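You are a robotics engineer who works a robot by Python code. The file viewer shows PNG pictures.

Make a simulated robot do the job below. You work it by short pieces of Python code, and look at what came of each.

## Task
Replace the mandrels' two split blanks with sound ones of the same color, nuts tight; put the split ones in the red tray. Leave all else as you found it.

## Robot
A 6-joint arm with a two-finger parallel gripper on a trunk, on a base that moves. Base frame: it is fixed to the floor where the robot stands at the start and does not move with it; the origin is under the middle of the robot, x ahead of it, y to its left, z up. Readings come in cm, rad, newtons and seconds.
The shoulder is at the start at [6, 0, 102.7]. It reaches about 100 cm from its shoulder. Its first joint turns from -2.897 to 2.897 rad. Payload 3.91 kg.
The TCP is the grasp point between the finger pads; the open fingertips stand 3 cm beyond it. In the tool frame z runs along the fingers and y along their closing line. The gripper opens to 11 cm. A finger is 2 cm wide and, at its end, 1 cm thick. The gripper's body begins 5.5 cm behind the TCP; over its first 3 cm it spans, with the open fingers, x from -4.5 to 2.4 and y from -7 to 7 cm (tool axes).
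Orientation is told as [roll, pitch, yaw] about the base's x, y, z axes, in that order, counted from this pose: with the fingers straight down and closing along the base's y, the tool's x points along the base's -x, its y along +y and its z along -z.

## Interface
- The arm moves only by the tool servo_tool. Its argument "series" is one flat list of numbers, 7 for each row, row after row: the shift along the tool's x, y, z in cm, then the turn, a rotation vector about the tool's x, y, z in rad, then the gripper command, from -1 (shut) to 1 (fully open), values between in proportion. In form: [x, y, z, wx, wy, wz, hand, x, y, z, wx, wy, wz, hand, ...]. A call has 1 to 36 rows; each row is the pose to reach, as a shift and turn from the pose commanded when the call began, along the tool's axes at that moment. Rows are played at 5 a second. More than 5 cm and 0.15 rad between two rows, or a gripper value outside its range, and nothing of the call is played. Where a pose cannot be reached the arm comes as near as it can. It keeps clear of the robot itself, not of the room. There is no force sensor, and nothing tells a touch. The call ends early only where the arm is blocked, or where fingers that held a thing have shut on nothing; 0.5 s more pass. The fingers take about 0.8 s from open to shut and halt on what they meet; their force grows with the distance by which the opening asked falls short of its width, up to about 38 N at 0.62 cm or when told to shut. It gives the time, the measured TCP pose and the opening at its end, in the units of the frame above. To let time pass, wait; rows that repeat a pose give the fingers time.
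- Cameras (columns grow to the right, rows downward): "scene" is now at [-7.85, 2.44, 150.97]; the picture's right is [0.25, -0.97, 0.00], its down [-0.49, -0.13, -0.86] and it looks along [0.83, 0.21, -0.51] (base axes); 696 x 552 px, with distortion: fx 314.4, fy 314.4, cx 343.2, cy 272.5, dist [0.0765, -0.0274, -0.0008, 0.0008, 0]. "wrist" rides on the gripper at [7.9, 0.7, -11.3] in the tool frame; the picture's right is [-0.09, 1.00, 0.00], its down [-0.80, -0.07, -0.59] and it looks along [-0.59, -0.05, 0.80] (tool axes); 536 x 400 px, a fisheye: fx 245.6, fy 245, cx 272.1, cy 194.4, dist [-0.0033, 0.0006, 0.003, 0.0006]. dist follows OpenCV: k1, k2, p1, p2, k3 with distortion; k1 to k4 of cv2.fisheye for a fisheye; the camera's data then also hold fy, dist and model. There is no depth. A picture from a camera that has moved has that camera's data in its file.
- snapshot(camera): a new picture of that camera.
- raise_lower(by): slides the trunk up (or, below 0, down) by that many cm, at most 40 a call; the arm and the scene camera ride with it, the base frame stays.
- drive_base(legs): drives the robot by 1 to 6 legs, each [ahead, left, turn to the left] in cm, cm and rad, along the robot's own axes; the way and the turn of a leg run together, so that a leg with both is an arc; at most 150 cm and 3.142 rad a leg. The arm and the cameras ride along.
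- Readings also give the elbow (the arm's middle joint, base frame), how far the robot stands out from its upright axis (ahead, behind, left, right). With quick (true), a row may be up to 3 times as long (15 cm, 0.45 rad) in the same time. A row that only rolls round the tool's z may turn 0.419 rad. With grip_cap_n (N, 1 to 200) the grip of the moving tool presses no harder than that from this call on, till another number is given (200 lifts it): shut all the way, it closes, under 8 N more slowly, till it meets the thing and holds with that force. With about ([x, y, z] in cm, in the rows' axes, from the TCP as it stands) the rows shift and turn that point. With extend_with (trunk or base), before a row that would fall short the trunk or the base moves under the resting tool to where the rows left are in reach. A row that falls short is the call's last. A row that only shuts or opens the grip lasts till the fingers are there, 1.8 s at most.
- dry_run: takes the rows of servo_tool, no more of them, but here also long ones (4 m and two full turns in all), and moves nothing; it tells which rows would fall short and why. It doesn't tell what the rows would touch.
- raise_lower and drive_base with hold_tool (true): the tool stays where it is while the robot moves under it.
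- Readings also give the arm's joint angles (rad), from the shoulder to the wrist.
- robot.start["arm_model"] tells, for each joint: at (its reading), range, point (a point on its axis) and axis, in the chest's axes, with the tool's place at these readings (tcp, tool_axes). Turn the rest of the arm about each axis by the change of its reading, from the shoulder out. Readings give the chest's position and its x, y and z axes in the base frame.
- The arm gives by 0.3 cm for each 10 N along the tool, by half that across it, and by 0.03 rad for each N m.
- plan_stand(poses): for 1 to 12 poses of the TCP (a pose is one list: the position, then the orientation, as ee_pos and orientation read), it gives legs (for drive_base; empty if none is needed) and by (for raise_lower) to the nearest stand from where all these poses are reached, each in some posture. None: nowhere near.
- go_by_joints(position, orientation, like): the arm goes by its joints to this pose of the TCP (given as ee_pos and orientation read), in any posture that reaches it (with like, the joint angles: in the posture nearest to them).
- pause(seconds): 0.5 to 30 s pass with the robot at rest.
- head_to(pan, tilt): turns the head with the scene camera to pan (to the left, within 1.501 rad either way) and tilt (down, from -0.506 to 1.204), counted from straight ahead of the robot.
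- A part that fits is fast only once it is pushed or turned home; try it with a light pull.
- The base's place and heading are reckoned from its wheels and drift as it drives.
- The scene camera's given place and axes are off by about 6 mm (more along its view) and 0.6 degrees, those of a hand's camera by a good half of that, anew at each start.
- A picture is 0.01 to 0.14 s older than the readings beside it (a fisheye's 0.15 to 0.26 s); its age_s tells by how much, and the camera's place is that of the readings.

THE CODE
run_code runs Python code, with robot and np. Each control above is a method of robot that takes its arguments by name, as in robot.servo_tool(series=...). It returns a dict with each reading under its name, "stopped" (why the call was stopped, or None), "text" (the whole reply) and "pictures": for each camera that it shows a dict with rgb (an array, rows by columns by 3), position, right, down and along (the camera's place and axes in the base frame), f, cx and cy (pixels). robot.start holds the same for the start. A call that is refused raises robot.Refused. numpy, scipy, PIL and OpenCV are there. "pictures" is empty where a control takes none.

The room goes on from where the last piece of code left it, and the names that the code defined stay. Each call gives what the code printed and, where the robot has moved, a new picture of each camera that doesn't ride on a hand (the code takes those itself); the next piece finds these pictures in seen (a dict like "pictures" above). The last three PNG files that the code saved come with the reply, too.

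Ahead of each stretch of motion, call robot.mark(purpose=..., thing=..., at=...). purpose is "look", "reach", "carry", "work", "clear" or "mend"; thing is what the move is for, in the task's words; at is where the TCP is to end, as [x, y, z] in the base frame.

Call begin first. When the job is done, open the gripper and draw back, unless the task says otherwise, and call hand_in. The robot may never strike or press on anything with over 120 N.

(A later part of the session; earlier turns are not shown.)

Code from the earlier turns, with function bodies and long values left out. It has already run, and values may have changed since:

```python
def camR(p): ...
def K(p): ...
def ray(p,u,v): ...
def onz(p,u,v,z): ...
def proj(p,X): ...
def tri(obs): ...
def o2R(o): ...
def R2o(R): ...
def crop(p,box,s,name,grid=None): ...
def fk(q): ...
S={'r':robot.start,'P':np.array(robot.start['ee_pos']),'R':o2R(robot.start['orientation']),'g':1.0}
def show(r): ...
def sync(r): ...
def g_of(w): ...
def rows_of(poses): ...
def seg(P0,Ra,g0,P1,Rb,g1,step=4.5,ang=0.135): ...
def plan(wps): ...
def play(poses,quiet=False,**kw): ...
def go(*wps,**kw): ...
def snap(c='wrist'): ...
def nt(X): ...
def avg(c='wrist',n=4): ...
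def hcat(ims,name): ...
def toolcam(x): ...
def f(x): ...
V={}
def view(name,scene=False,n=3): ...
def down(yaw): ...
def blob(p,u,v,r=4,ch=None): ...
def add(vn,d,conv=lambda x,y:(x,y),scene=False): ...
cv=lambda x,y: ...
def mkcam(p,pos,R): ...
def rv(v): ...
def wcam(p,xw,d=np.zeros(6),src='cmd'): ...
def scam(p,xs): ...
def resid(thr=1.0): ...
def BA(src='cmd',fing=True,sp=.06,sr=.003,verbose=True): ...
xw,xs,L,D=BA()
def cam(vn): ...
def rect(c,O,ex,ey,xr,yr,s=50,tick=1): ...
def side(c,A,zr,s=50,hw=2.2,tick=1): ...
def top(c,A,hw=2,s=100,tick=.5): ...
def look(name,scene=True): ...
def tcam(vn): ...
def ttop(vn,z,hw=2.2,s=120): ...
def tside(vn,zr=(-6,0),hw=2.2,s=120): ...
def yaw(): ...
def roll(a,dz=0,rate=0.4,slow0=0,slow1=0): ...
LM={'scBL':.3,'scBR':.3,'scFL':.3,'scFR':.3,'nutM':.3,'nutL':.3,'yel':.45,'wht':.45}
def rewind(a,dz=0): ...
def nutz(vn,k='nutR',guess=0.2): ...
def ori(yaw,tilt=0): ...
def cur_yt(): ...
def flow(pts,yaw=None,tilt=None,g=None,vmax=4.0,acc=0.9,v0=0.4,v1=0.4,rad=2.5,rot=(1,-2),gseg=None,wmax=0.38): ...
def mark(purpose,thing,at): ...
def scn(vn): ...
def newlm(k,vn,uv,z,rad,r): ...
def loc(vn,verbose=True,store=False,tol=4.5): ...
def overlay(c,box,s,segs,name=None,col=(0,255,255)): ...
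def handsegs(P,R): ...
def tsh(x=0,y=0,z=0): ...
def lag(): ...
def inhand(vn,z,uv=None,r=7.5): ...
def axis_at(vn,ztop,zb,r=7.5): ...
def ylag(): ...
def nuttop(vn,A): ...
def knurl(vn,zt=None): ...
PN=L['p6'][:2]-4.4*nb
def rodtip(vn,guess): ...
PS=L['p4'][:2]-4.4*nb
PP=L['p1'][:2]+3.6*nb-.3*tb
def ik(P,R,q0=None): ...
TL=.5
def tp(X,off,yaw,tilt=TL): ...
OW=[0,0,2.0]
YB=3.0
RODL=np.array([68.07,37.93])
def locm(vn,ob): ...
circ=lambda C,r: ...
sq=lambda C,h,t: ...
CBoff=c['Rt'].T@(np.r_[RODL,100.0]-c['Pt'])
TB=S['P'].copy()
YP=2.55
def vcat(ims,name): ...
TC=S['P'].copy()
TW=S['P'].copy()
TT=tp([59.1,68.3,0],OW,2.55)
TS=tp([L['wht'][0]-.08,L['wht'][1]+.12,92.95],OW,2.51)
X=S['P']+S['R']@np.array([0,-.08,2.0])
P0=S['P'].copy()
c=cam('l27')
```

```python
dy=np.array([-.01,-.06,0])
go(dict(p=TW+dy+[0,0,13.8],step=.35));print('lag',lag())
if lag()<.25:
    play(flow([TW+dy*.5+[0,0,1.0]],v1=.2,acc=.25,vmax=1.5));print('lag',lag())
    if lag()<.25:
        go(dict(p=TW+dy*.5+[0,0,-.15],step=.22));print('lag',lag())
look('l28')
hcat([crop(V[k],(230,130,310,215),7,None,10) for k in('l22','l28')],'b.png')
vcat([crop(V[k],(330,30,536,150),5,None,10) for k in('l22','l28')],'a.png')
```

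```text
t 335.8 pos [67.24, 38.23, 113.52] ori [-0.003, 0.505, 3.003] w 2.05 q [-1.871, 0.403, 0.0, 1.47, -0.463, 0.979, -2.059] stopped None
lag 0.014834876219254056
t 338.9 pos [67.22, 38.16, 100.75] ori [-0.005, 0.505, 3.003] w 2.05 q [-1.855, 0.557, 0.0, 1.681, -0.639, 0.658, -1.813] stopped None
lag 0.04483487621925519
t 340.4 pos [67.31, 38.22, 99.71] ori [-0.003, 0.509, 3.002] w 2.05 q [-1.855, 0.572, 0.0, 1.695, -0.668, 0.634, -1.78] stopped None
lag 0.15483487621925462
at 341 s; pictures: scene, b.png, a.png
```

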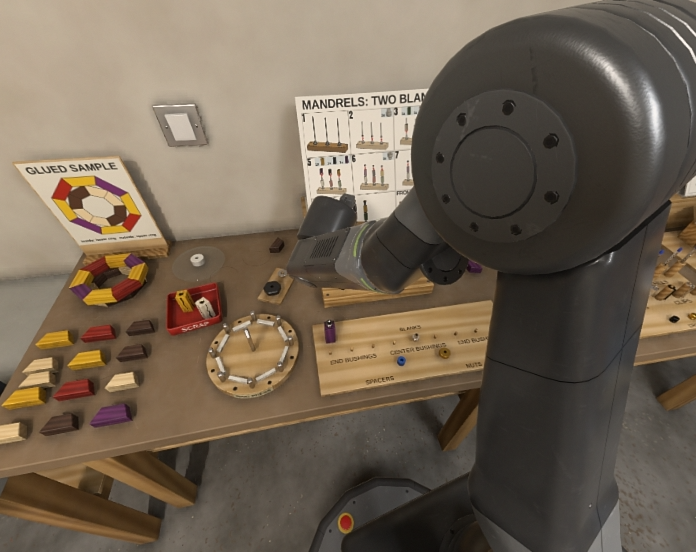

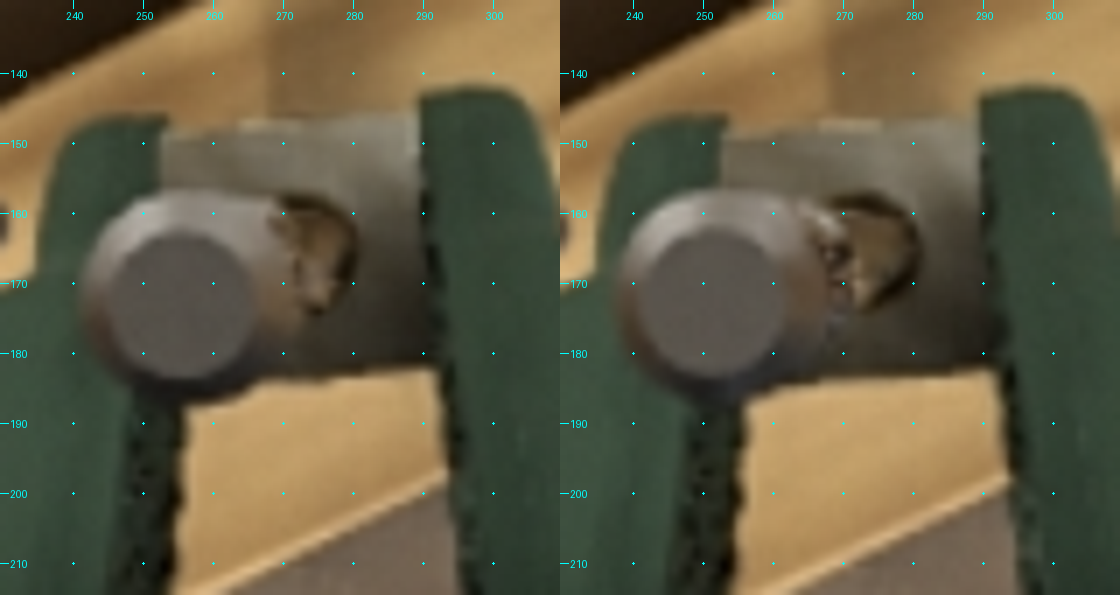

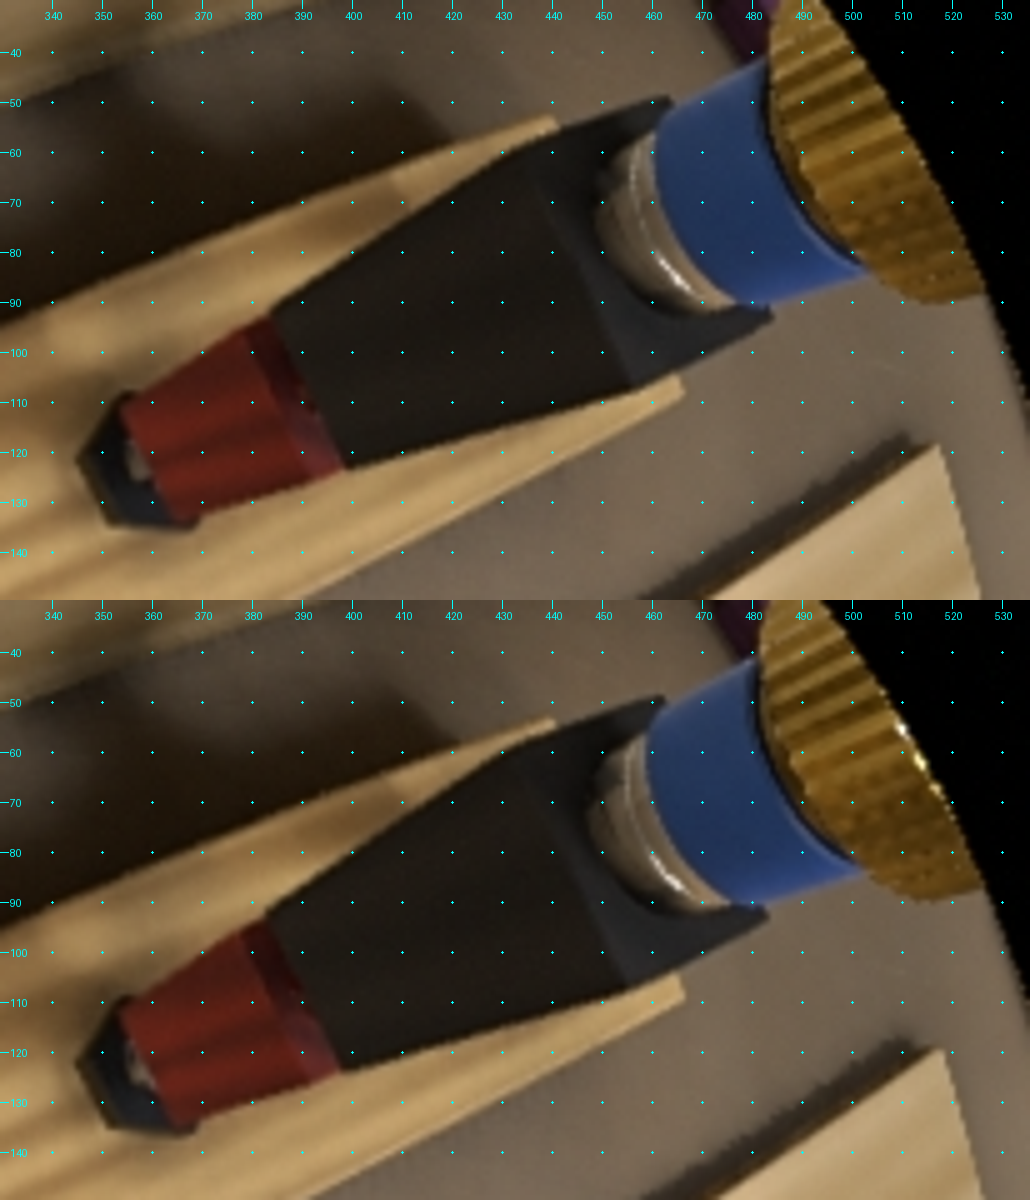

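```python
mark('clear','sound white blank',[61,38.6,104])
go(dict(p=TW),dict(g=g_of(3.8)))
mark('reach','centre bushing',TC)
play(flow([TW+[0,0,4],[61,38.6,104],TC+[0,0,8],TC+[0,0,.05]],yaw=YP,g=g_of(3.0),rot=(2,3),v1=.2));look('l29');loc('l29');c=cam('l29');print('axis',c['Pt']+c['Rt']@CBoff)
hcat([crop(V[k],(250,140,295,185),10,None,10) for k in('l19','l29')]+[side(scn(k),RODL,(90,102),40,2.5,1) for k in('l20','l29')],'a.png')
```

```text
t 341.9 pos [67.36, 38.26, 99.67] ori [0.003, 0.5, 3.004] w 3.76 q [-1.855, 0.576, 0.0, 1.686, -0.649, 0.644, -1.799] stopped None
t 344.9 pos [54.67, 22.01, 92.97] ori [0.004, 0.502, 2.556] w 3.12 q [-1.714, 0.468, 0.0, 2.246, -1.162, 0.506, -0.909] stopped None
l29 ['scBL', 'scFL', 'Qnut'] d [ 0.001 -0.     0.008  0.041 -0.153  0.098] tcp [54.767 21.963 93.088] read [54.67 22.   93.01] maxres 0.69
axis [55.614 21.391 90.348]
tan elev at (90, 102) [np.float64(1.16), np.float64(0.92)]
tan elev at (90, 102) [np.float64(1.16), np.float64(0.92)]
at 345 s; pictures: scene, a.png
```

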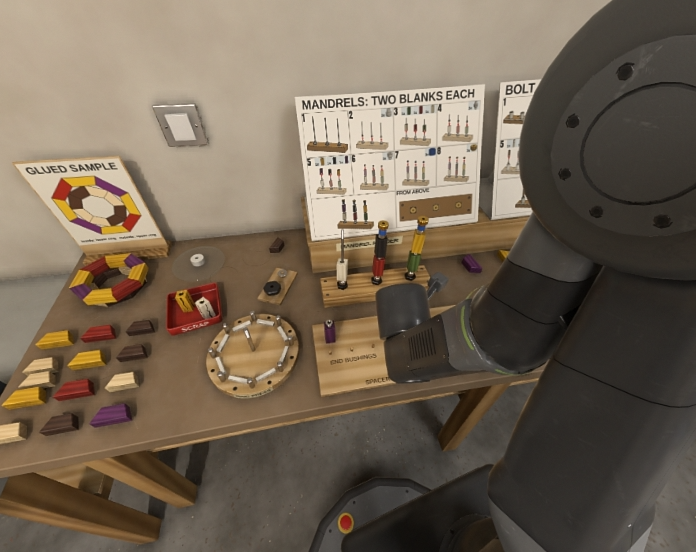

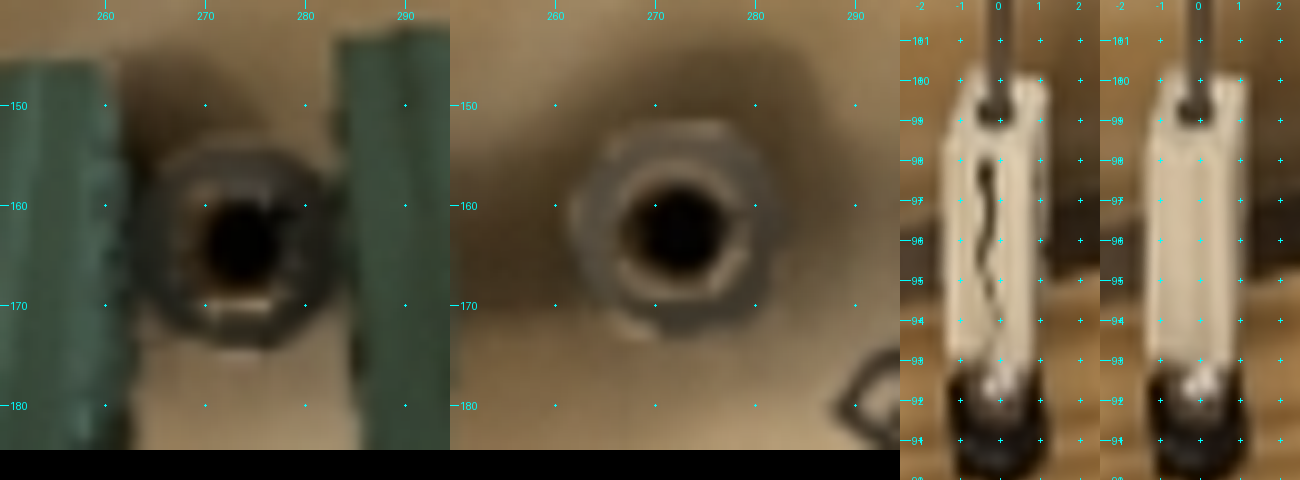

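```python
go(dict(p=S['P']+[.11,-.01,.02]),dict(g=-1));look('l30')
mark('carry','centre bushing',TB)
P0=S['P'].copy()
if 1.15<S['r']['width']<1.45:
    play(flow([P0+[0,0,11],[61,35.5,115],TB+[0,0,13.5],TB+[-.01,-.05,10.25]],yaw=YB,v0=.2,v1=.2,acc=.6,rad=1.8));look('l31');loc('l31',tol=6)
    c=cam('l31');print('axis',c['Pt']+c['Rt']@CBoff)
    hcat([crop(V[k],(255,146,291,182),11,None,5) for k in('l16','l30')]+[overlay(c,(255,146,291,182),11,[circ(L['tipL'],.22),circ([*RODL,(c['Pt']+c['Rt']@CBoff)[2]],.675)])],'b.png')
    hcat([crop(V[k],(258,150,288,180),20,None,5) for k in('l17','l31')],'a.png')
```

```text
t 346.7 pos [54.77, 22.14, 93.05] ori [0.001, 0.5, 2.556] w 1.34 q [-1.71, 0.468, 0.0, 2.243, -1.15, 0.503, -0.925] stopped None
t 351.2 pos [67.17, 38.15, 112.76] ori [0.002, 0.501, 3.002] w 1.33 q [-1.871, 0.41, 0.0, 1.48, -0.466, 0.969, -2.051] stopped None
l31 ['scBR', 'scFR', 'nutM', 'nutR'] d [-0.    -0.001 -0.003 -0.148 -0.161  0.121] tcp [ 67.046  38.054 112.917] read [ 67.15  38.14 112.76] maxres 0.11
axis [ 68.059  37.892 110.179]
at 352 s; pictures: scene, b.png, a.png
```

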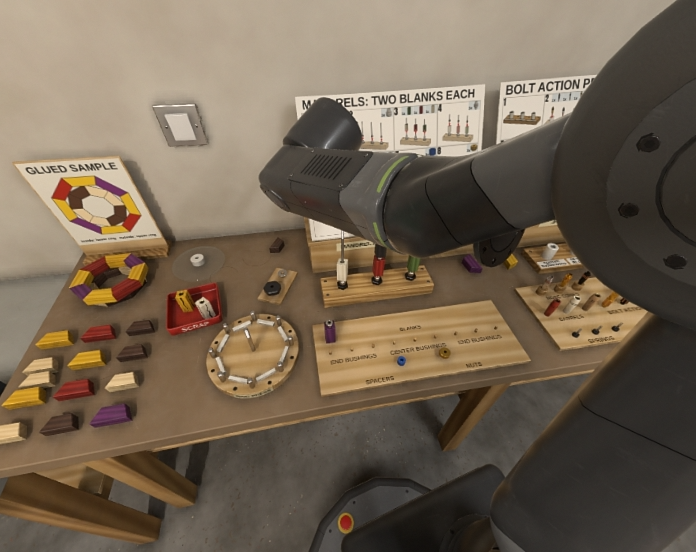

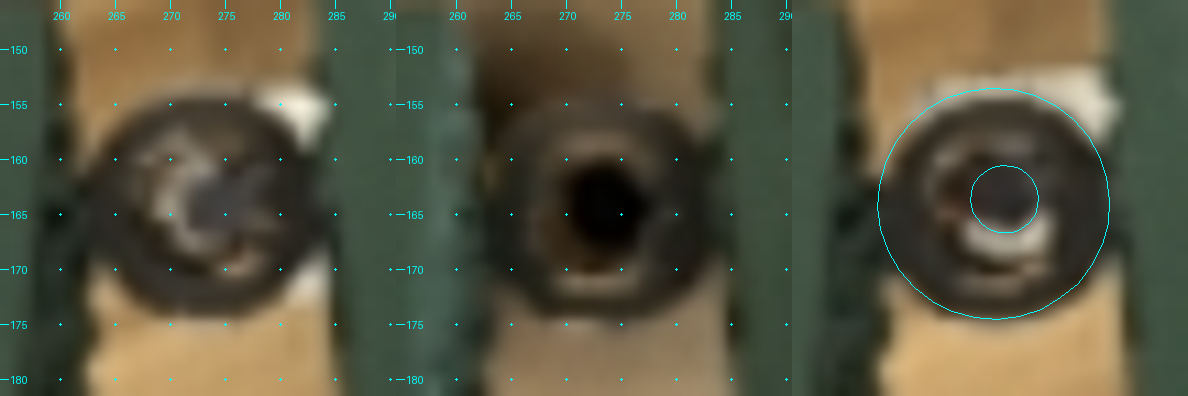

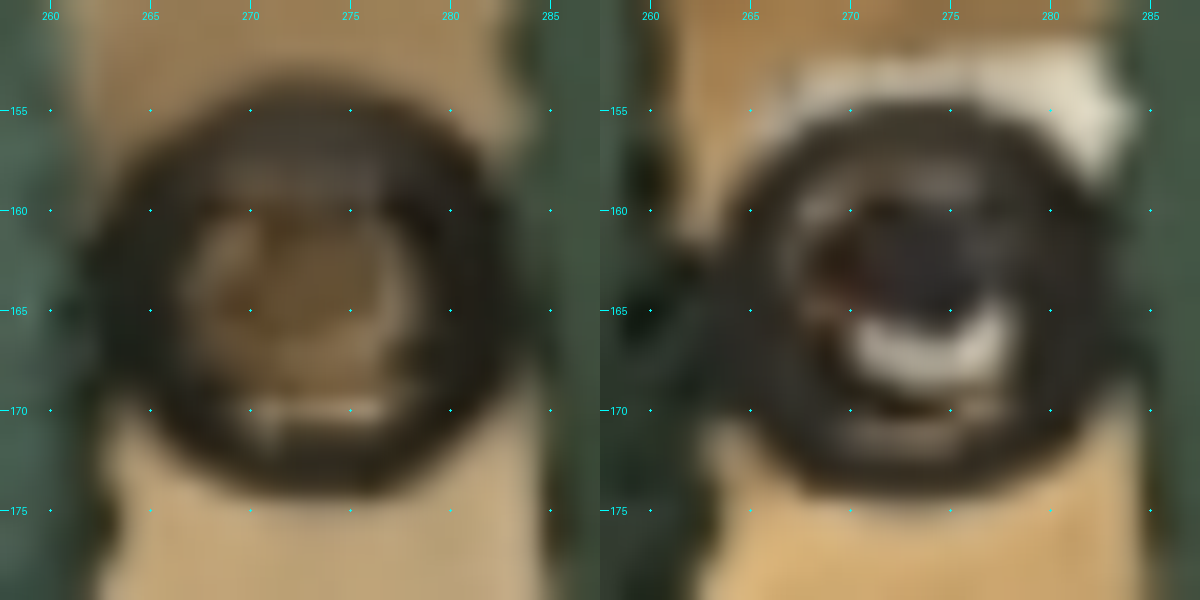

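```python
H=S['P']+[.07,.01,0]
go(dict(p=H-[0,0,.2]),dict(p=H-[0,0,.9],step=.2));print('lag',lag())
if lag()<.18:
    play(flow([TB+[.04,-.02,.9]],v0=.25,v1=.2,acc=.15,vmax=1.0));print('lag',lag())
    if lag()<.22:
        go(dict(p=TB+[.04,-.02,-.1],step=.2));print('lag',lag())
look('l32')
vcat([hcat([crop(V[k],(235,130,310,215),5,None,10),crop(V[k],(430,25,510,110),5,None,10)],None) for k in('l15','l32')],'a.png')
```

```text
t 353.0 pos [67.29, 38.23, 112.0] ori [0.003, 0.499, 3.002] w 1.33 q [-1.869, 0.419, 0.0, 1.492, -0.471, 0.951, -2.04] stopped None
lag 0.10356826809656638
t 356.1 pos [67.19, 38.29, 103.53] ori [0.003, 0.501, 3.0] w 1.33 q [-1.862, 0.518, 0.0, 1.637, -0.581, 0.737, -1.881] stopped None
lag 0.08356826809655615
t 357.4 pos [67.2, 38.23, 102.58] ori [0.002, 0.501, 3.002] w 1.33 q [-1.861, 0.531, 0.0, 1.649, -0.597, 0.714, -1.862] stopped None
lag 0.1335682680965533
at 358 s; pictures: scene, a.png
```

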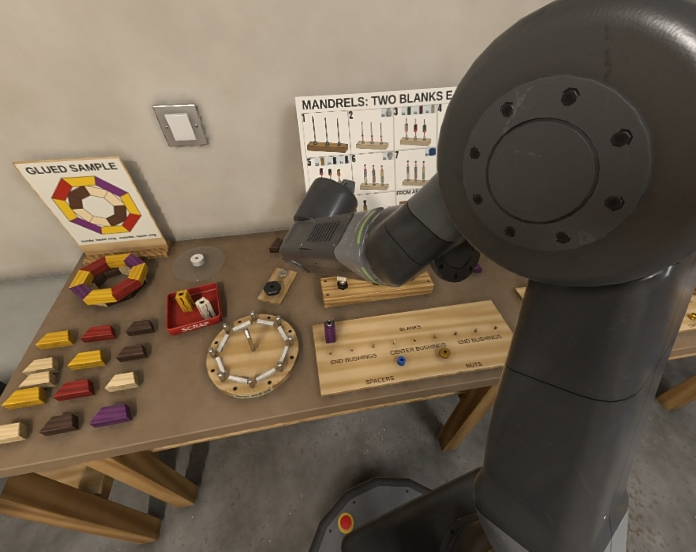

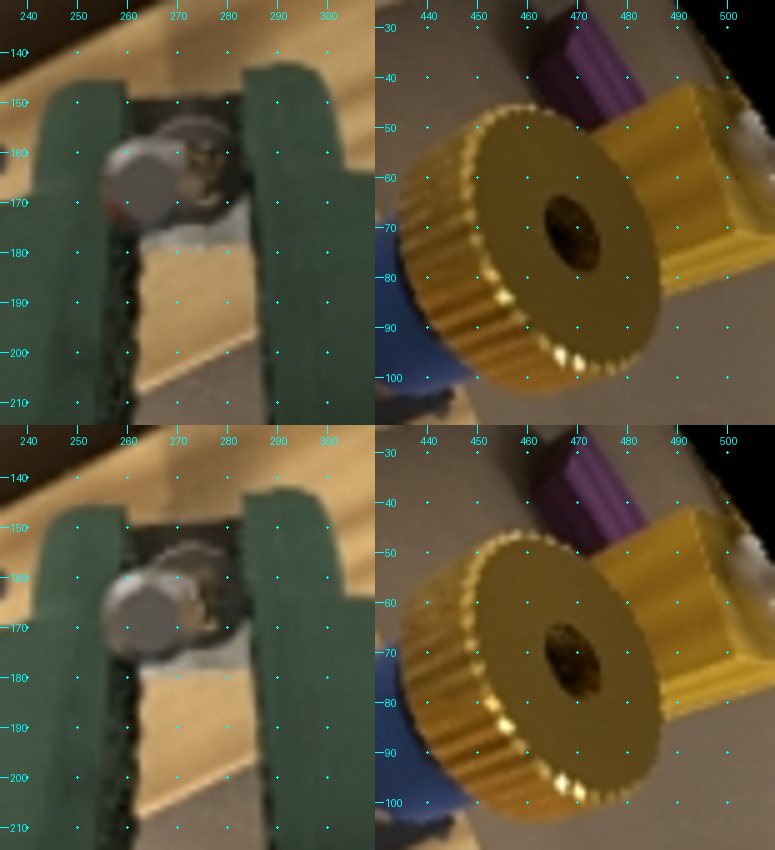

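```python
mark('clear','centre bushing',[62,39,105.5])
go(dict(p=TB+[.02,-.02,.02]),dict(g=g_of(3.2)))
mark('reach','purple blank',[*PP,94.6])
play(flow([TB+[0,0,3],[62,39,105.5],[*PP,102],[*PP,94.6]],yaw=3.39,tilt=0,g=g_of(4.0),rot=(2,3),v1=.25));look('l33');loc('l33')
print(inhand('l11',-.27,r=9),inhand('l33',-.27,r=9))
hcat([ttop('l11',0.55,2.0),ttop('l33',0.55,2.0)],'a.png')
```

```text
t 358.8 pos [67.31, 38.4, 102.49] ori [0.003, 0.503, 3.003] w 3.2 q [-1.861, 0.532, 0.0, 1.649, -0.599, 0.714, -1.861] stopped None
t 362.0 pos [54.72, 39.83, 94.56] ori [0.002, 0.0, -2.894] w 4.11 q [-1.93, 0.569, 0.0, 1.681, -0.002, 0.892, -2.59] stopped None
l33 ['Qnut'] d [-0.003 -0.     0.004  0.133 -0.055  0.103] tcp [54.817 39.719 94.703] read [54.73 39.83 94.58] maxres 0.05
[-0.074 -0.039 -0.27 ] [-0.107 -0.012 -0.27 ]
at 362 s; pictures: scene, a.png
```

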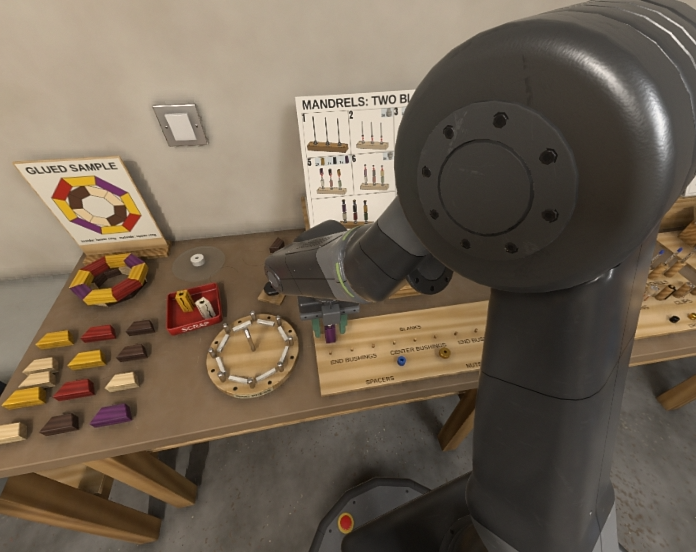

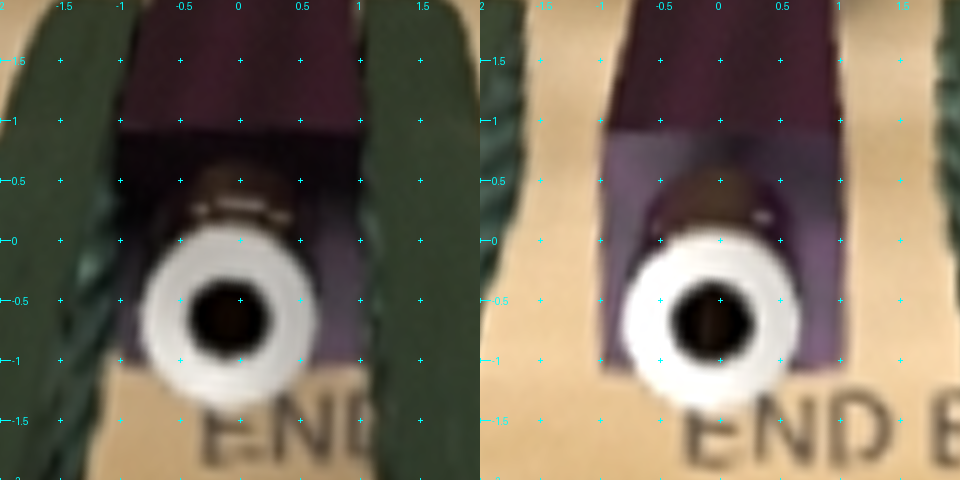

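```python
go(dict(g=-1),grip_cap_n=20)
AL=np.array([68.19,38.05])
mark('carry','purple blank',[*AL,105.6])
play(flow([[*PP,104],[*(PP+[5,-.7]),116],[*AL,118.3],[*AL,114.7]],v0=.25,v1=.2,acc=.5,rad=2,vmax=3.2));look('l34');loc('l34')
h,X=axis_at('l34',-.27,5.8,9);print(h,X,RODL-X[:2])
c=cam('l10');h0=inhand('l11',-.27,r=9);REF=(c['Pt']+c['Rt']@h0)[:2];print('ref',REF)
if np.linalg.norm(REF-X[:2])<.2:
    A2=AL+(REF-X[:2])*.6
    go(dict(p=[*A2,113.5],step=.4));print('lag',lag())
    if lag()<.22:
        play(flow([[*A2,109.75]],v1=.2,acc=.4));look('l35');loc('l35');h,X=axis_at('l35',-.27,1.2,9);print(h,X,REF-X[:2])
        hcat([ttop('l35',0.55,2.0),side(scn('l35'),RODL,(96,112),30,2.5,1)],'a.png')
```

```text
t 363.9 pos [54.74, 39.86, 94.59] ori [0.0, -0.002, -2.894] w 2.05 q [-1.93, 0.569, 0.0, 1.677, 0.002, 0.894, -2.592] stopped None
t 367.8 pos [68.28, 37.94, 114.68] ori [0.0, -0.002, -2.894] w 2.05 q [-1.726, 0.56, 0.0, 1.051, 0.002, 1.531, -2.796] stopped None
l34 ['scBL', 'scBR', 'scFL', 'nutM', 'wht', 'nutR', 'Qnut'] d [-0.    -0.001 -0.001 -0.029 -0.238  0.107] tcp [ 68.161  37.812 114.807] read [ 68.28  37.95 114.72] maxres 0.75
[-0.057 -0.055 -0.27 ] [ 68.098  37.849 109.007] [-0.028  0.081]
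ref [68.044 37.931]
t 369.5 pos [68.17, 38.12, 113.5] ori [0.0, -0.002, -2.894] w 2.05 q [-1.728, 0.567, 0.0, 1.073, 0.002, 1.499, -2.793] stopped None
lag 0.0
t 370.9 pos [68.12, 38.1, 109.72] ori [0.0, -0.002, -2.894] w 2.05 q [-1.728, 0.59, 0.0, 1.148, 0.002, 1.405, -2.793] stopped None
l35 ['scBL', 'scBR', 'nutM', 'nutR'] d [-0.002  0.    -0.002 -0.046 -0.124  0.065] tcp [ 68.112  37.975 109.815] read [ 68.12  38.1  109.75] maxres 0.06
[-0.058 -0.054 -0.27 ] [ 68.042  38.011 108.615] [ 0.002 -0.08 ]
tan elev at (96, 112) [np.float64(1.04), np.float64(0.72)]
at 371 s; pictures: scene, a.png
```

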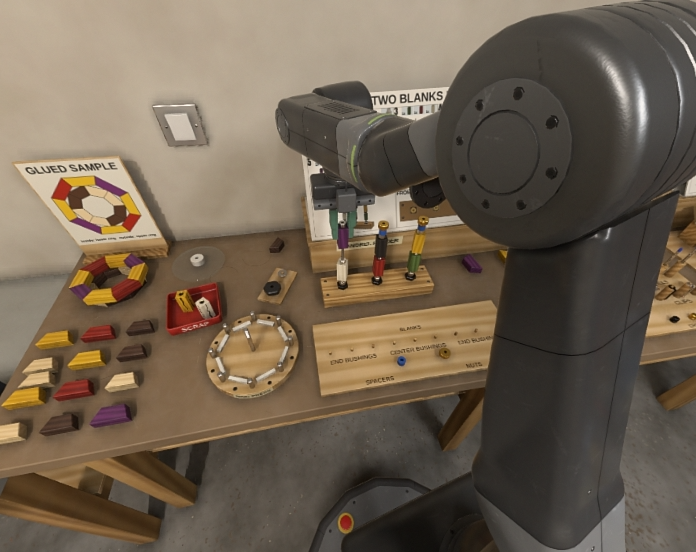

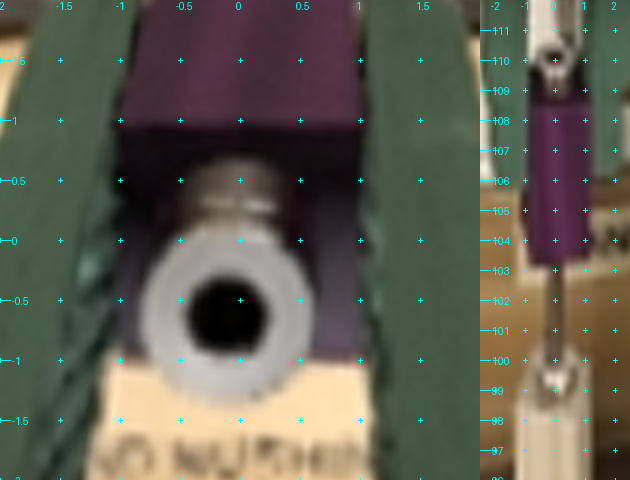

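```python
LM.pop('wht')
A3=A2+[0.01,-.05]
go(dict(p=[*A3,109.55]),dict(p=[*A3,108.95],step=.2));look('l36');loc('l36');h,X=axis_at('l36',-.27,1.2,9);print(h,X,REF-X[:2])
ims=[ttop('l36',0.55,2.0,100)]
if h[0]>-.16 and lag()<.2:
    play(flow([[*A3,106.4]],v0=.25,v1=.2,acc=.2));print('lag',lag())
    if lag()<.22:
        go(dict(p=[*A3,105.55],step=.22));print('lag',lag())
    look('l37');loc('l37')
    ims+=[ttop('l37',0.55,2.0,100),ttop('l10',0.55,2.0,100)]
    hcat([side(scn(k),RODL,(96,110),40,2.5,1) for k in('l10','l37')],'b.png')
hcat(ims,'a.png')
```

```text
t 372.5 pos [68.3, 38.1, 108.79] ori [0.0, -0.002, -2.894] w 2.05 q [-1.726, 0.597, 0.0, 1.161, 0.002, 1.384, -2.794] stopped None
l36 ['scBL', 'scBR', 'nutM', 'nutR'] d [-0.001 -0.001 -0.003  0.043 -0.126  0.025] tcp [ 68.21   37.923 108.975] read [ 68.29  38.09 108.81] maxres 0.04
[-0.104 -0.04  -0.27 ] [ 68.101  37.935 107.775] [-0.057 -0.004]
t 374.7 pos [68.21, 38.09, 106.48] ori [0.0, -0.002, -2.894] w 2.05 q [-1.728, 0.616, 0.0, 1.203, 0.0, 1.321, -2.794] stopped None
lag 0.0799999999999983
t 375.6 pos [68.12, 38.09, 105.77] ori [0.0, 0.0, -2.894] w 2.05 q [-1.728, 0.623, 0.0, 1.213, 0.002, 1.306, -2.794] stopped None
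lag 0.21999999999999886
l37 ['scBL', 'scBR', 'scFL', 'nutM'] d [-0.     0.003 -0.001  0.029 -0.062  0.346] tcp [ 68.197  37.987 105.896] read [ 68.13  38.09 105.77] maxres 0.73
tan elev at (96, 110) [np.float64(1.04), np.float64(0.76)]
tan elev at (96, 110) [np.float64(1.04), np.float64(0.76)]
at 376 s; pictures: scene, b.png, a.png
```

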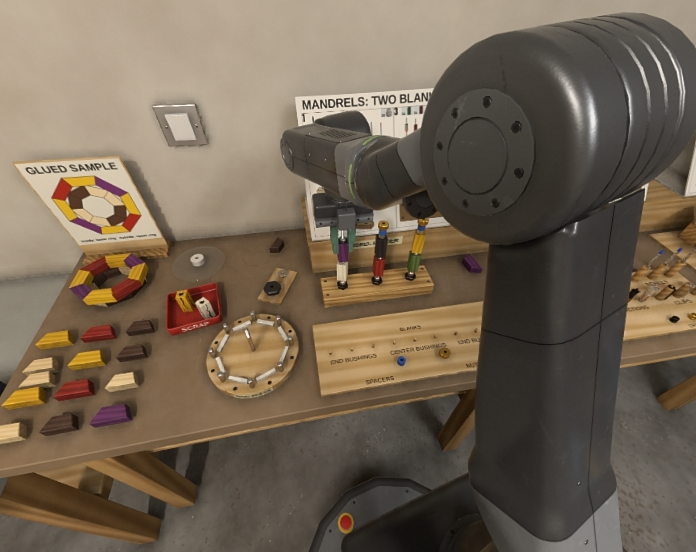

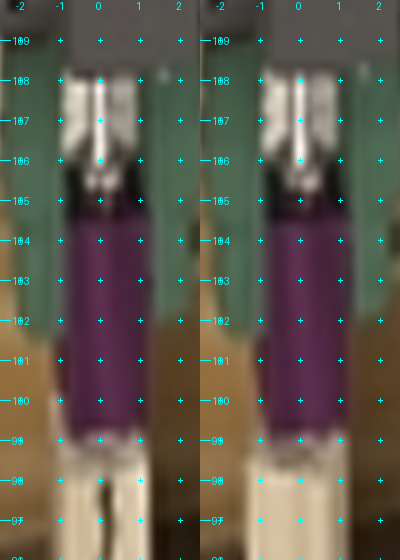

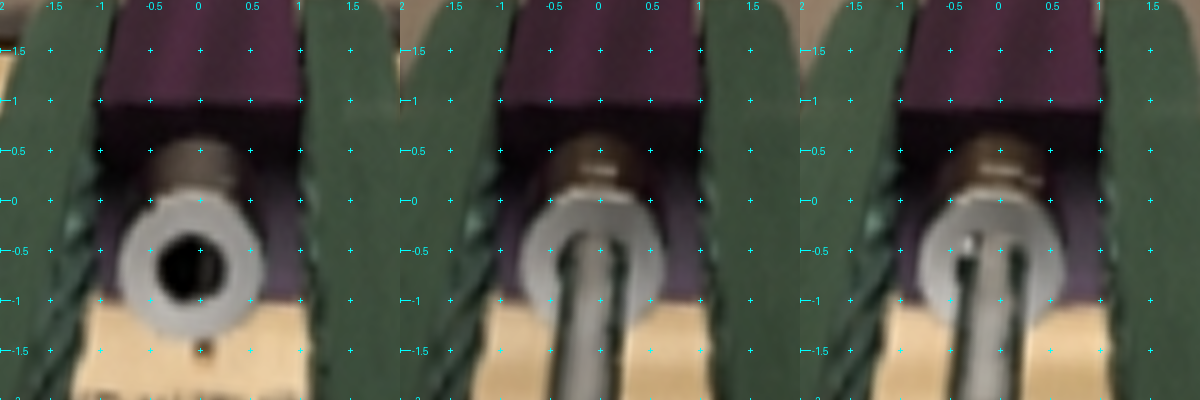

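```python
mark('clear','purple blank',[*A3,113])
go(dict(p=[*A3,105.72]),dict(g=g_of(3.8)))
mark('reach','spacer of the left mandrel',[*PS,92.08])
play(flow([[*A3,114.5],[*(PS+[4,3]),111],[*PS,100],[*PS,92.08]],yaw=2.88,g=g_of(3.1),v1=.25));look('l38');loc('l38')
print(inhand('l7',2.0),inhand('l38',2.0))
hcat([ttop('l38',2.0,1.8)]+[side(scn(k),RODL,(96,110),40,2.5,1) for k in('l8','l38')],'a.png')
```

```text
t 377.0 pos [68.15, 38.09, 105.7] ori [0.0, -0.003, -2.894] w 3.75 q [-1.728, 0.623, 0.0, 1.213, 0.002, 1.307, -2.794] stopped None
t 380.8 pos [50.24, 24.73, 92.11] ori [0.005, 0.0, 2.878] w 3.18 q [-1.698, 0.438, 0.0, 2.023, -0.003, 0.681, -2.311] stopped None
l38 [] d [ 0.     0.     0.     0.031 -0.12   0.11 ] tcp [50.27 24.7  92.19] read [50.27 24.75 92.12] maxres None
[-0.028  0.     2.   ] [-0.109  0.037  2.   ]
tan elev at (96, 110) [np.float64(1.04), np.float64(0.76)]
tan elev at (96, 110) [np.float64(1.04), np.float64(0.76)]
at 381 s; pictures: scene, a.png
```

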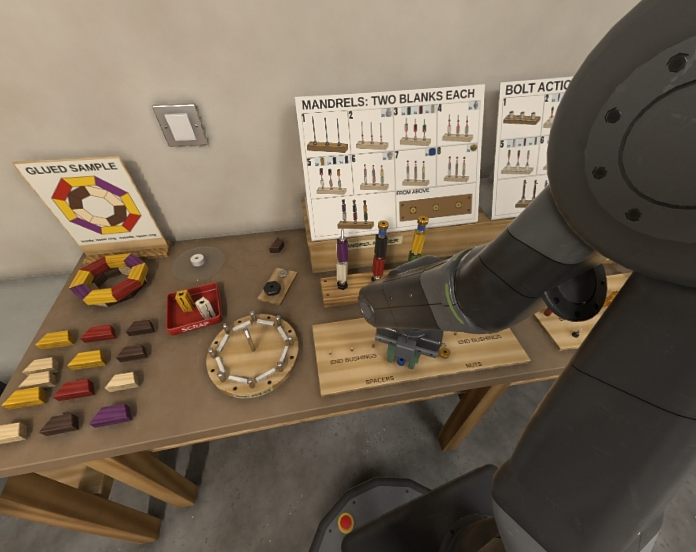

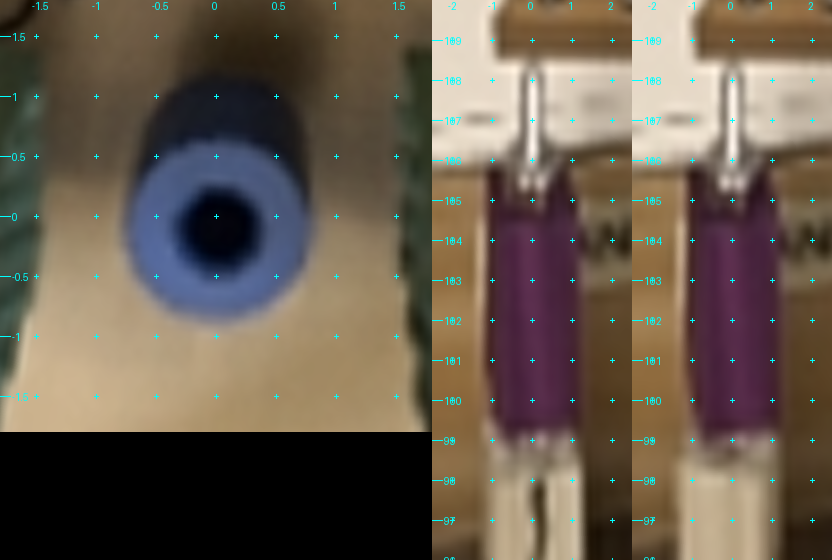

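```python
go(dict(p=tsh(-.08,.02)),dict(g=-1))
AL=np.array([68.15,38.05])
mark('carry','spacer of the left mandrel',[*AL,109.2])
play(flow([[*PS,101],[*(PS+[5,4]),113],[*AL,116],[*AL,111.95]],yaw=3.25,v0=.25,v1=.2,rad=2));look('l39');loc('l39')
h,X=axis_at('l39',2.0,3.2);e=RODL-X[:2];print(h,X,e)
if np.linalg.norm(e)<.25:
    A2=AL+e*.7
    go(dict(p=[*A2,111.7]),dict(p=[*A2,111.05],step=.25));print('lag',lag())
    if lag()<.2:
        play(flow([[*A2,109.12]],v1=.15,acc=.3));print('lag',lag())
look('l40');loc('l40')
hcat([ttop('l40',2.0,2.2,90),ttop('l6',2.0,2.2,90),side(scn('l40'),RODL,(104,111),55,2.5,.5)],'a.png')
```

```text
t 382.8 pos [50.24, 24.81, 92.06] ori [0.003, 0.002, 2.878] w 1.41 q [-1.7, 0.436, 0.0, 2.026, -0.003, 0.677, -2.309] stopped None
t 386.3 pos [68.12, 38.05, 111.98] ori [-0.001, 0.004, -3.036] w 1.41 q [-1.728, 0.571, 0.0, 1.112, 0.0, 1.456, -2.649] stopped None
l39 ['scBL', 'scBR', 'scFL', 'nutM', 'nutR'] d [ 0.    -0.002 -0.006 -0.053 -0.135  0.196] tcp [ 68.097  37.915 112.146] read [ 68.12  38.06 112.02] maxres 0.67
[-0.057 -0.002  2.   ] [ 68.047  37.911 108.946] [0.023 0.019]
t 387.9 pos [68.18, 38.08, 110.98] ori [-0.001, 0.006, -3.036] w 1.41 q [-1.73, 0.578, 0.0, 1.127, -0.002, 1.431, -2.649] stopped None
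lag -0.06999999999999318
t 389.1 pos [68.3, 38.1, 109.32] ori [0.001, 0.003, -3.036] w 1.41 q [-1.728, 0.59, 0.0, 1.159, -0.002, 1.388, -2.649] stopped None
lag 0.19999999999998863
l40 ['scBL', 'scBR', 'nutM', 'nutR', 'Qnut'] d [ 0.    -0.008 -0.004 -0.032 -0.157  0.314] tcp [ 68.135  37.906 109.434] read [ 68.3   38.1  109.32] maxres 0.39
tan elev at (104, 111) [np.float64(0.88), np.float64(0.74)]
at 390 s; pictures: scene, a.png
```

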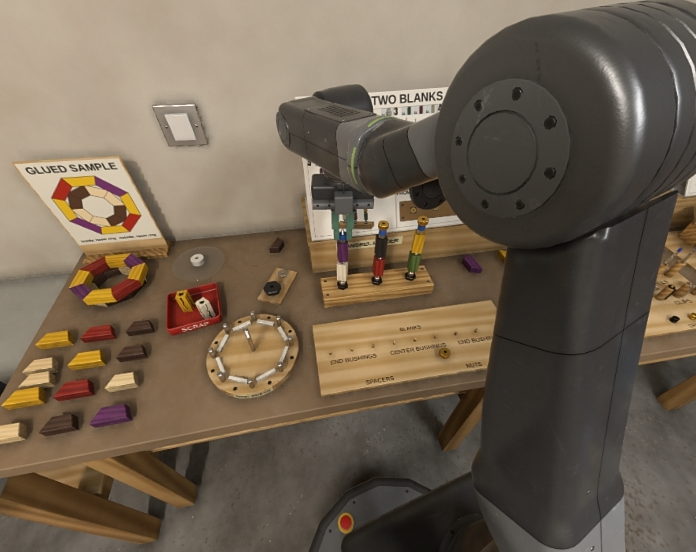

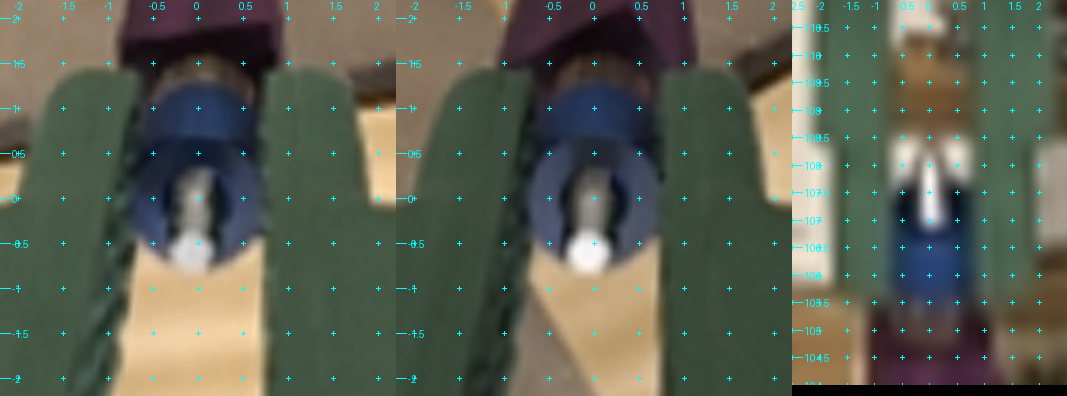

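```python
mark('clear','spacer of the left mandrel',[*A2,113])
go(dict(g=g_of(3.2)))
mark('reach','nut of the left mandrel',[*PN,92.25])
play(flow([[*A2,114.5],[*(PN+[3,5]),111],[*PN,100],[*PN,92.25]],yaw=3.05,v1=.25,g=g_of(3.8)));look('l41');LM.pop('Qnut');loc('l41')
print(inhand('l41',2.1),inhand('l3',2.1),inhand('l4',2.1))
hcat([ttop('l41',2.1,1.8)]+[side(scn(k),RODL,(102,110),60,2.5,1) for k in('l4','l41')],'a.png')
```

```text
t 390.4 pos [68.15, 38.23, 109.15] ori [0.003, 0.002, -3.036] w 3.21 q [-1.73, 0.592, 0.0, 1.162, -0.002, 1.382, -2.649] stopped None
t 394.1 pos [52.51, 15.98, 92.29] ori [-0.001, 0.001, 3.055] w 3.82 q [-1.421, 0.436, 0.0, 2.021, 0.002, 0.681, -2.766] stopped None
l41 [] d [ 0.     0.     0.     0.041 -0.076  0.12 ] tcp [52.5  15.91 92.37] read [52.5  15.96 92.3 ] maxres None
[-0.026 -0.014  2.1  ] [ 0.051 -0.001  2.1  ] [-0.029 -0.041  2.1  ]
tan elev at (102, 110) [np.float64(0.92), np.float64(0.76)]
tan elev at (102, 110) [np.float64(0.92), np.float64(0.76)]
at 395 s; pictures: scene, a.png
```

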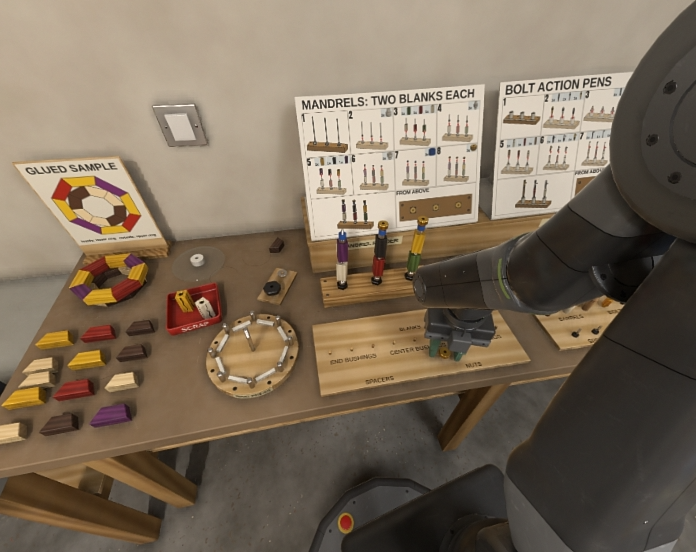

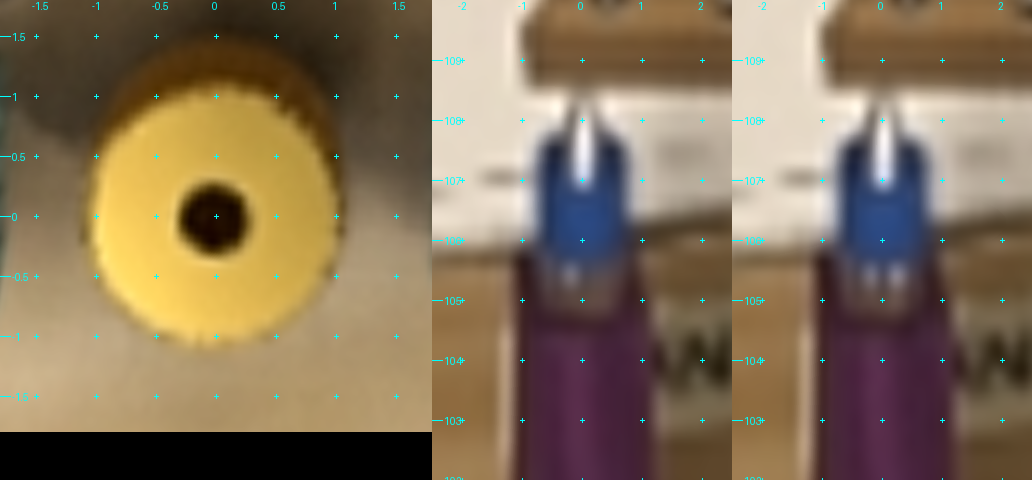

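```python
go(dict(g=-1),grip_cap_n=200)
AL=np.array([68.16,38.02])
mark('carry','nut of the left mandrel',[*AL,111.3])
play(flow([[*PN,101],[*(PN+[4,6]),113],[*AL,116],[*AL,112.2]],yaw=3.51,v0=.25,v1=.2,rad=2,rot=(2,3)));look('l42');loc('l42')
REF=axis_at('l1_3',2.1,3.5)[1][:2]
h,X=axis_at('l42',2.1,3.5);e=REF-X[:2];print(h,X,REF,e)
if np.linalg.norm(e)<.2:
    AL=AL+e*.6
    go(dict(p=[*AL,111.95]),dict(p=[*AL,111.15],step=.25));look('l43');loc('l43');nz=nuttop('l43',REF);print('lag',lag(),'top',nz)
    if nz<109.5 and lag()<.35:
        mark('work','nut of the left mandrel',[*AL,110.8])
        play(roll(-5.83,-0.1,0.35,slow0=2));look('l44');loc('l44');print('lag',lag(),nuttop('l44',REF),inhand('l44',2.1),'first',nuttop('l0',REF))
        hcat([ttop('l43',2.1,2.2,80),ttop('l44',2.1,2.2,80),side(scn('l43'),RODL,(105,112),60,2.5,.5),side(scn('l44'),RODL,(105,112),60,2.5,.5)],'a.png')
```

```text
t 395.4 pos [52.48, 16.02, 92.25] ori [-0.001, 0.001, 3.055] w 2.1 q [-1.422, 0.438, 0.0, 2.021, 0.002, 0.681, -2.763] stopped None
t 399.2 pos [68.03, 37.92, 112.22] ori [0.005, -0.002, -2.769] w 2.1 q [-1.728, 0.572, 0.0, 1.105, -0.002, 1.464, -2.916] stopped None
l42 ['scBL', 'scBR', 'scFL', 'nutM', 'nutR'] d [-0.003  0.    -0.    -0.042 -0.139  0.08 ] tcp [ 68.118  37.881 112.28 ] read [ 68.03  37.92 112.24] maxres 0.69
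[-0.031 -0.022  2.1  ] [ 68.08   37.878 108.78 ] [68.134 37.973] [0.054 0.094]
t 401.0 pos [68.01, 38.1, 110.99] ori [0.003, -0.003, -2.769] w 2.1 q [-1.728, 0.581, 0.0, 1.122, 0.0, 1.442, -2.916] stopped None
l43 ['scBL', 'scBR', 'nutM', 'nutR'] d [-0.004  0.001  0.    -0.122 -0.16   0.044] tcp [ 68.07   37.917 111.194] read [ 68.01  38.1  110.99] maxres 0.07
lag -0.1600000000000108 top 109.307
t 405.8 pos [68.17, 38.03, 110.92] ori [0.001, -0.003, -2.32] w 2.09 q [-1.728, 0.581, 0.0, 1.126, -0.002, 1.436, 2.918] stopped None
l44 ['scBL', 'scBR', 'scFL', 'nutM'] d [-0.004  0.002 -0.005 -0.081 -0.114  0.039] tcp [ 68.111  37.963 111.089] read [ 68.17  38.03 110.92] maxres 0.44
lag -0.13000000000000966 109.121 [-0.043 -0.02   2.1  ] first 108.64
tan elev at (105, 112) [np.float64(0.86), np.float64(0.72)]
tan elev at (105, 112) [np.float64(0.86), np.float64(0.72)]
at 406 s; pictures: scene, a.png
```

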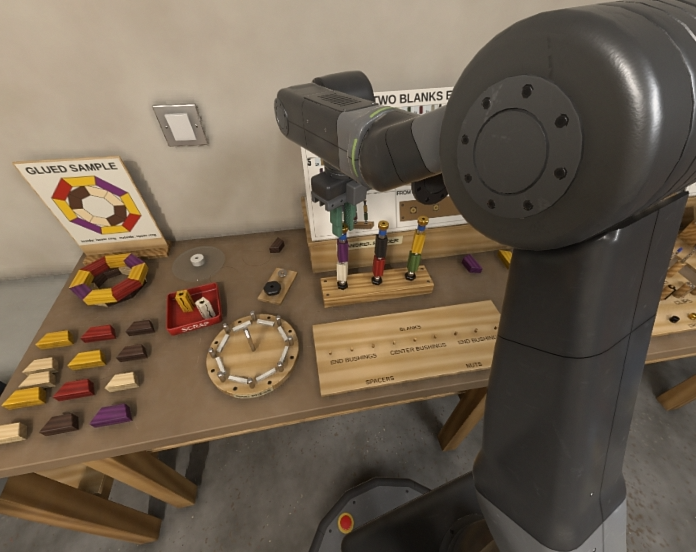

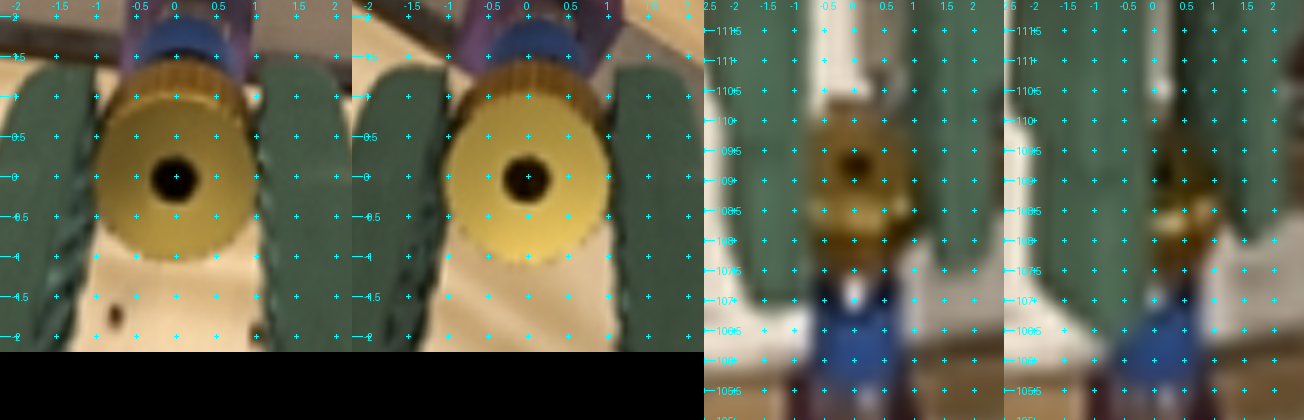

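```python
z0=S['r']['ee_pos'][2]
go(dict(p=S['P']+[0,0,.35],step=.2));look('l45');loc('l45');print('rise',S['r']['ee_pos'][2]-z0,nuttop('l45',REF))
```

```text
t 406.7 pos [68.18, 38.03, 110.92] ori [0.001, -0.005, -2.322] w 2.09 q [-1.73, 0.581, 0.0, 1.126, -0.002, 1.438, 2.92] stopped None
l45 ['scBL', 'scBR', 'scFL', 'nutM'] d [-0.007  0.004 -0.005 -0.084 -0.095 -0.309] tcp [ 68.109  37.982 111.091] read [ 68.18  38.03 110.92] maxres 0.52
rise 0.0 109.122
at 407 s; pictures: scene
```

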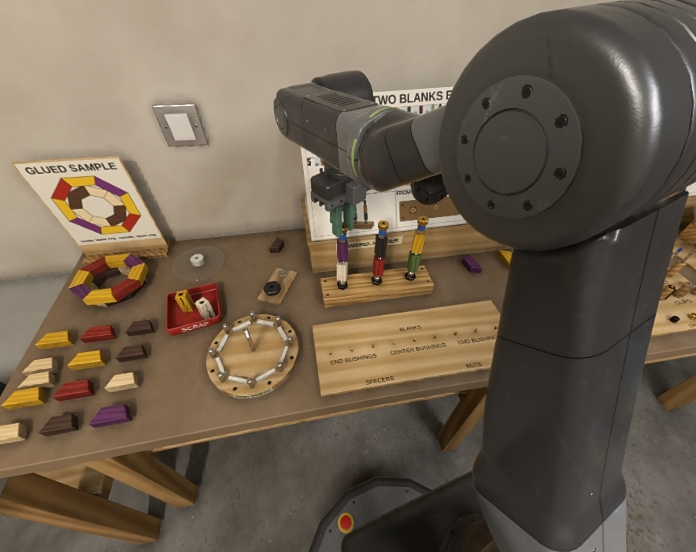

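```python
AL=np.array([68.17,38.03])
go(dict(p=[*AL,111.1]))
for i in range(3):
    rewind(5.83,0)
    r=play(roll(-5.83,-0.12,0.4));vn='l46_%d'%i;look(vn);loc(vn,False);print('   top',nuttop(vn,REF),'ylag',round(ylag(),4),'lag',round(lag(),2))
    if r['stopped'] or ylag()>.012: break
hcat([ttop(vn,2.1,2.2,80),side(scn(vn),RODL,(105,112),60,2.5,.5),side(scn('l0'),RODL,(105,112),60,2.5,.5)],'a.png')
```

```text
t 407.6 pos [68.18, 38.03, 110.92] ori [0.001, -0.005, -2.322] w 2.09 q [-1.728, 0.581, 0.0, 1.126, -0.002, 1.438, 2.92] stopped None
t 412.6 pos [68.21, 38.15, 111.1] ori [0.003, 0.0, -2.771] w 1.97 q [-1.73, 0.579, 0.0, 1.126, -0.002, 1.435, -2.916] stopped None
t 416.1 pos [68.2, 37.98, 110.98] ori [0.001, -0.001, -2.317] w 1.97 q [-1.728, 0.579, 0.0, 1.129, 0.0, 1.433, 2.911] stopped None
   top 108.913 ylag 0.003 lag 0.0
t 421.3 pos [68.22, 38.01, 111.03] ori [0.002, 0.004, -2.771] w 2.08 q [-1.728, 0.578, 0.0, 1.129, -0.002, 1.429, -2.915] stopped None
t 424.8 pos [68.32, 38.15, 110.87] ori [-0.001, -0.002, -2.316] w 2.08 q [-1.726, 0.581, 0.0, 1.127, 0.002, 1.433, 2.911] stopped None
   top 108.784 ylag 0.001 lag 0.01
t 429.8 pos [68.29, 38.15, 110.86] ori [0.003, 0.0, -2.769] w 2.08 q [-1.728, 0.581, 0.0, 1.129, -0.002, 1.429, -2.916] stopped None
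t 433.2 pos [68.25, 38.07, 110.75] ori [0.002, 0.002, -2.32] w 2.08 q [-1.73, 0.581, 0.0, 1.133, -0.002, 1.426, 2.918] stopped None
   top 108.81 ylag 0.001 lag 0.01
tan elev at (105, 112) [np.float64(0.86), np.float64(0.72)]
tan elev at (105, 112) [np.float64(0.86), np.float64(0.72)]
at 434 s; pictures: scene, a.png
```

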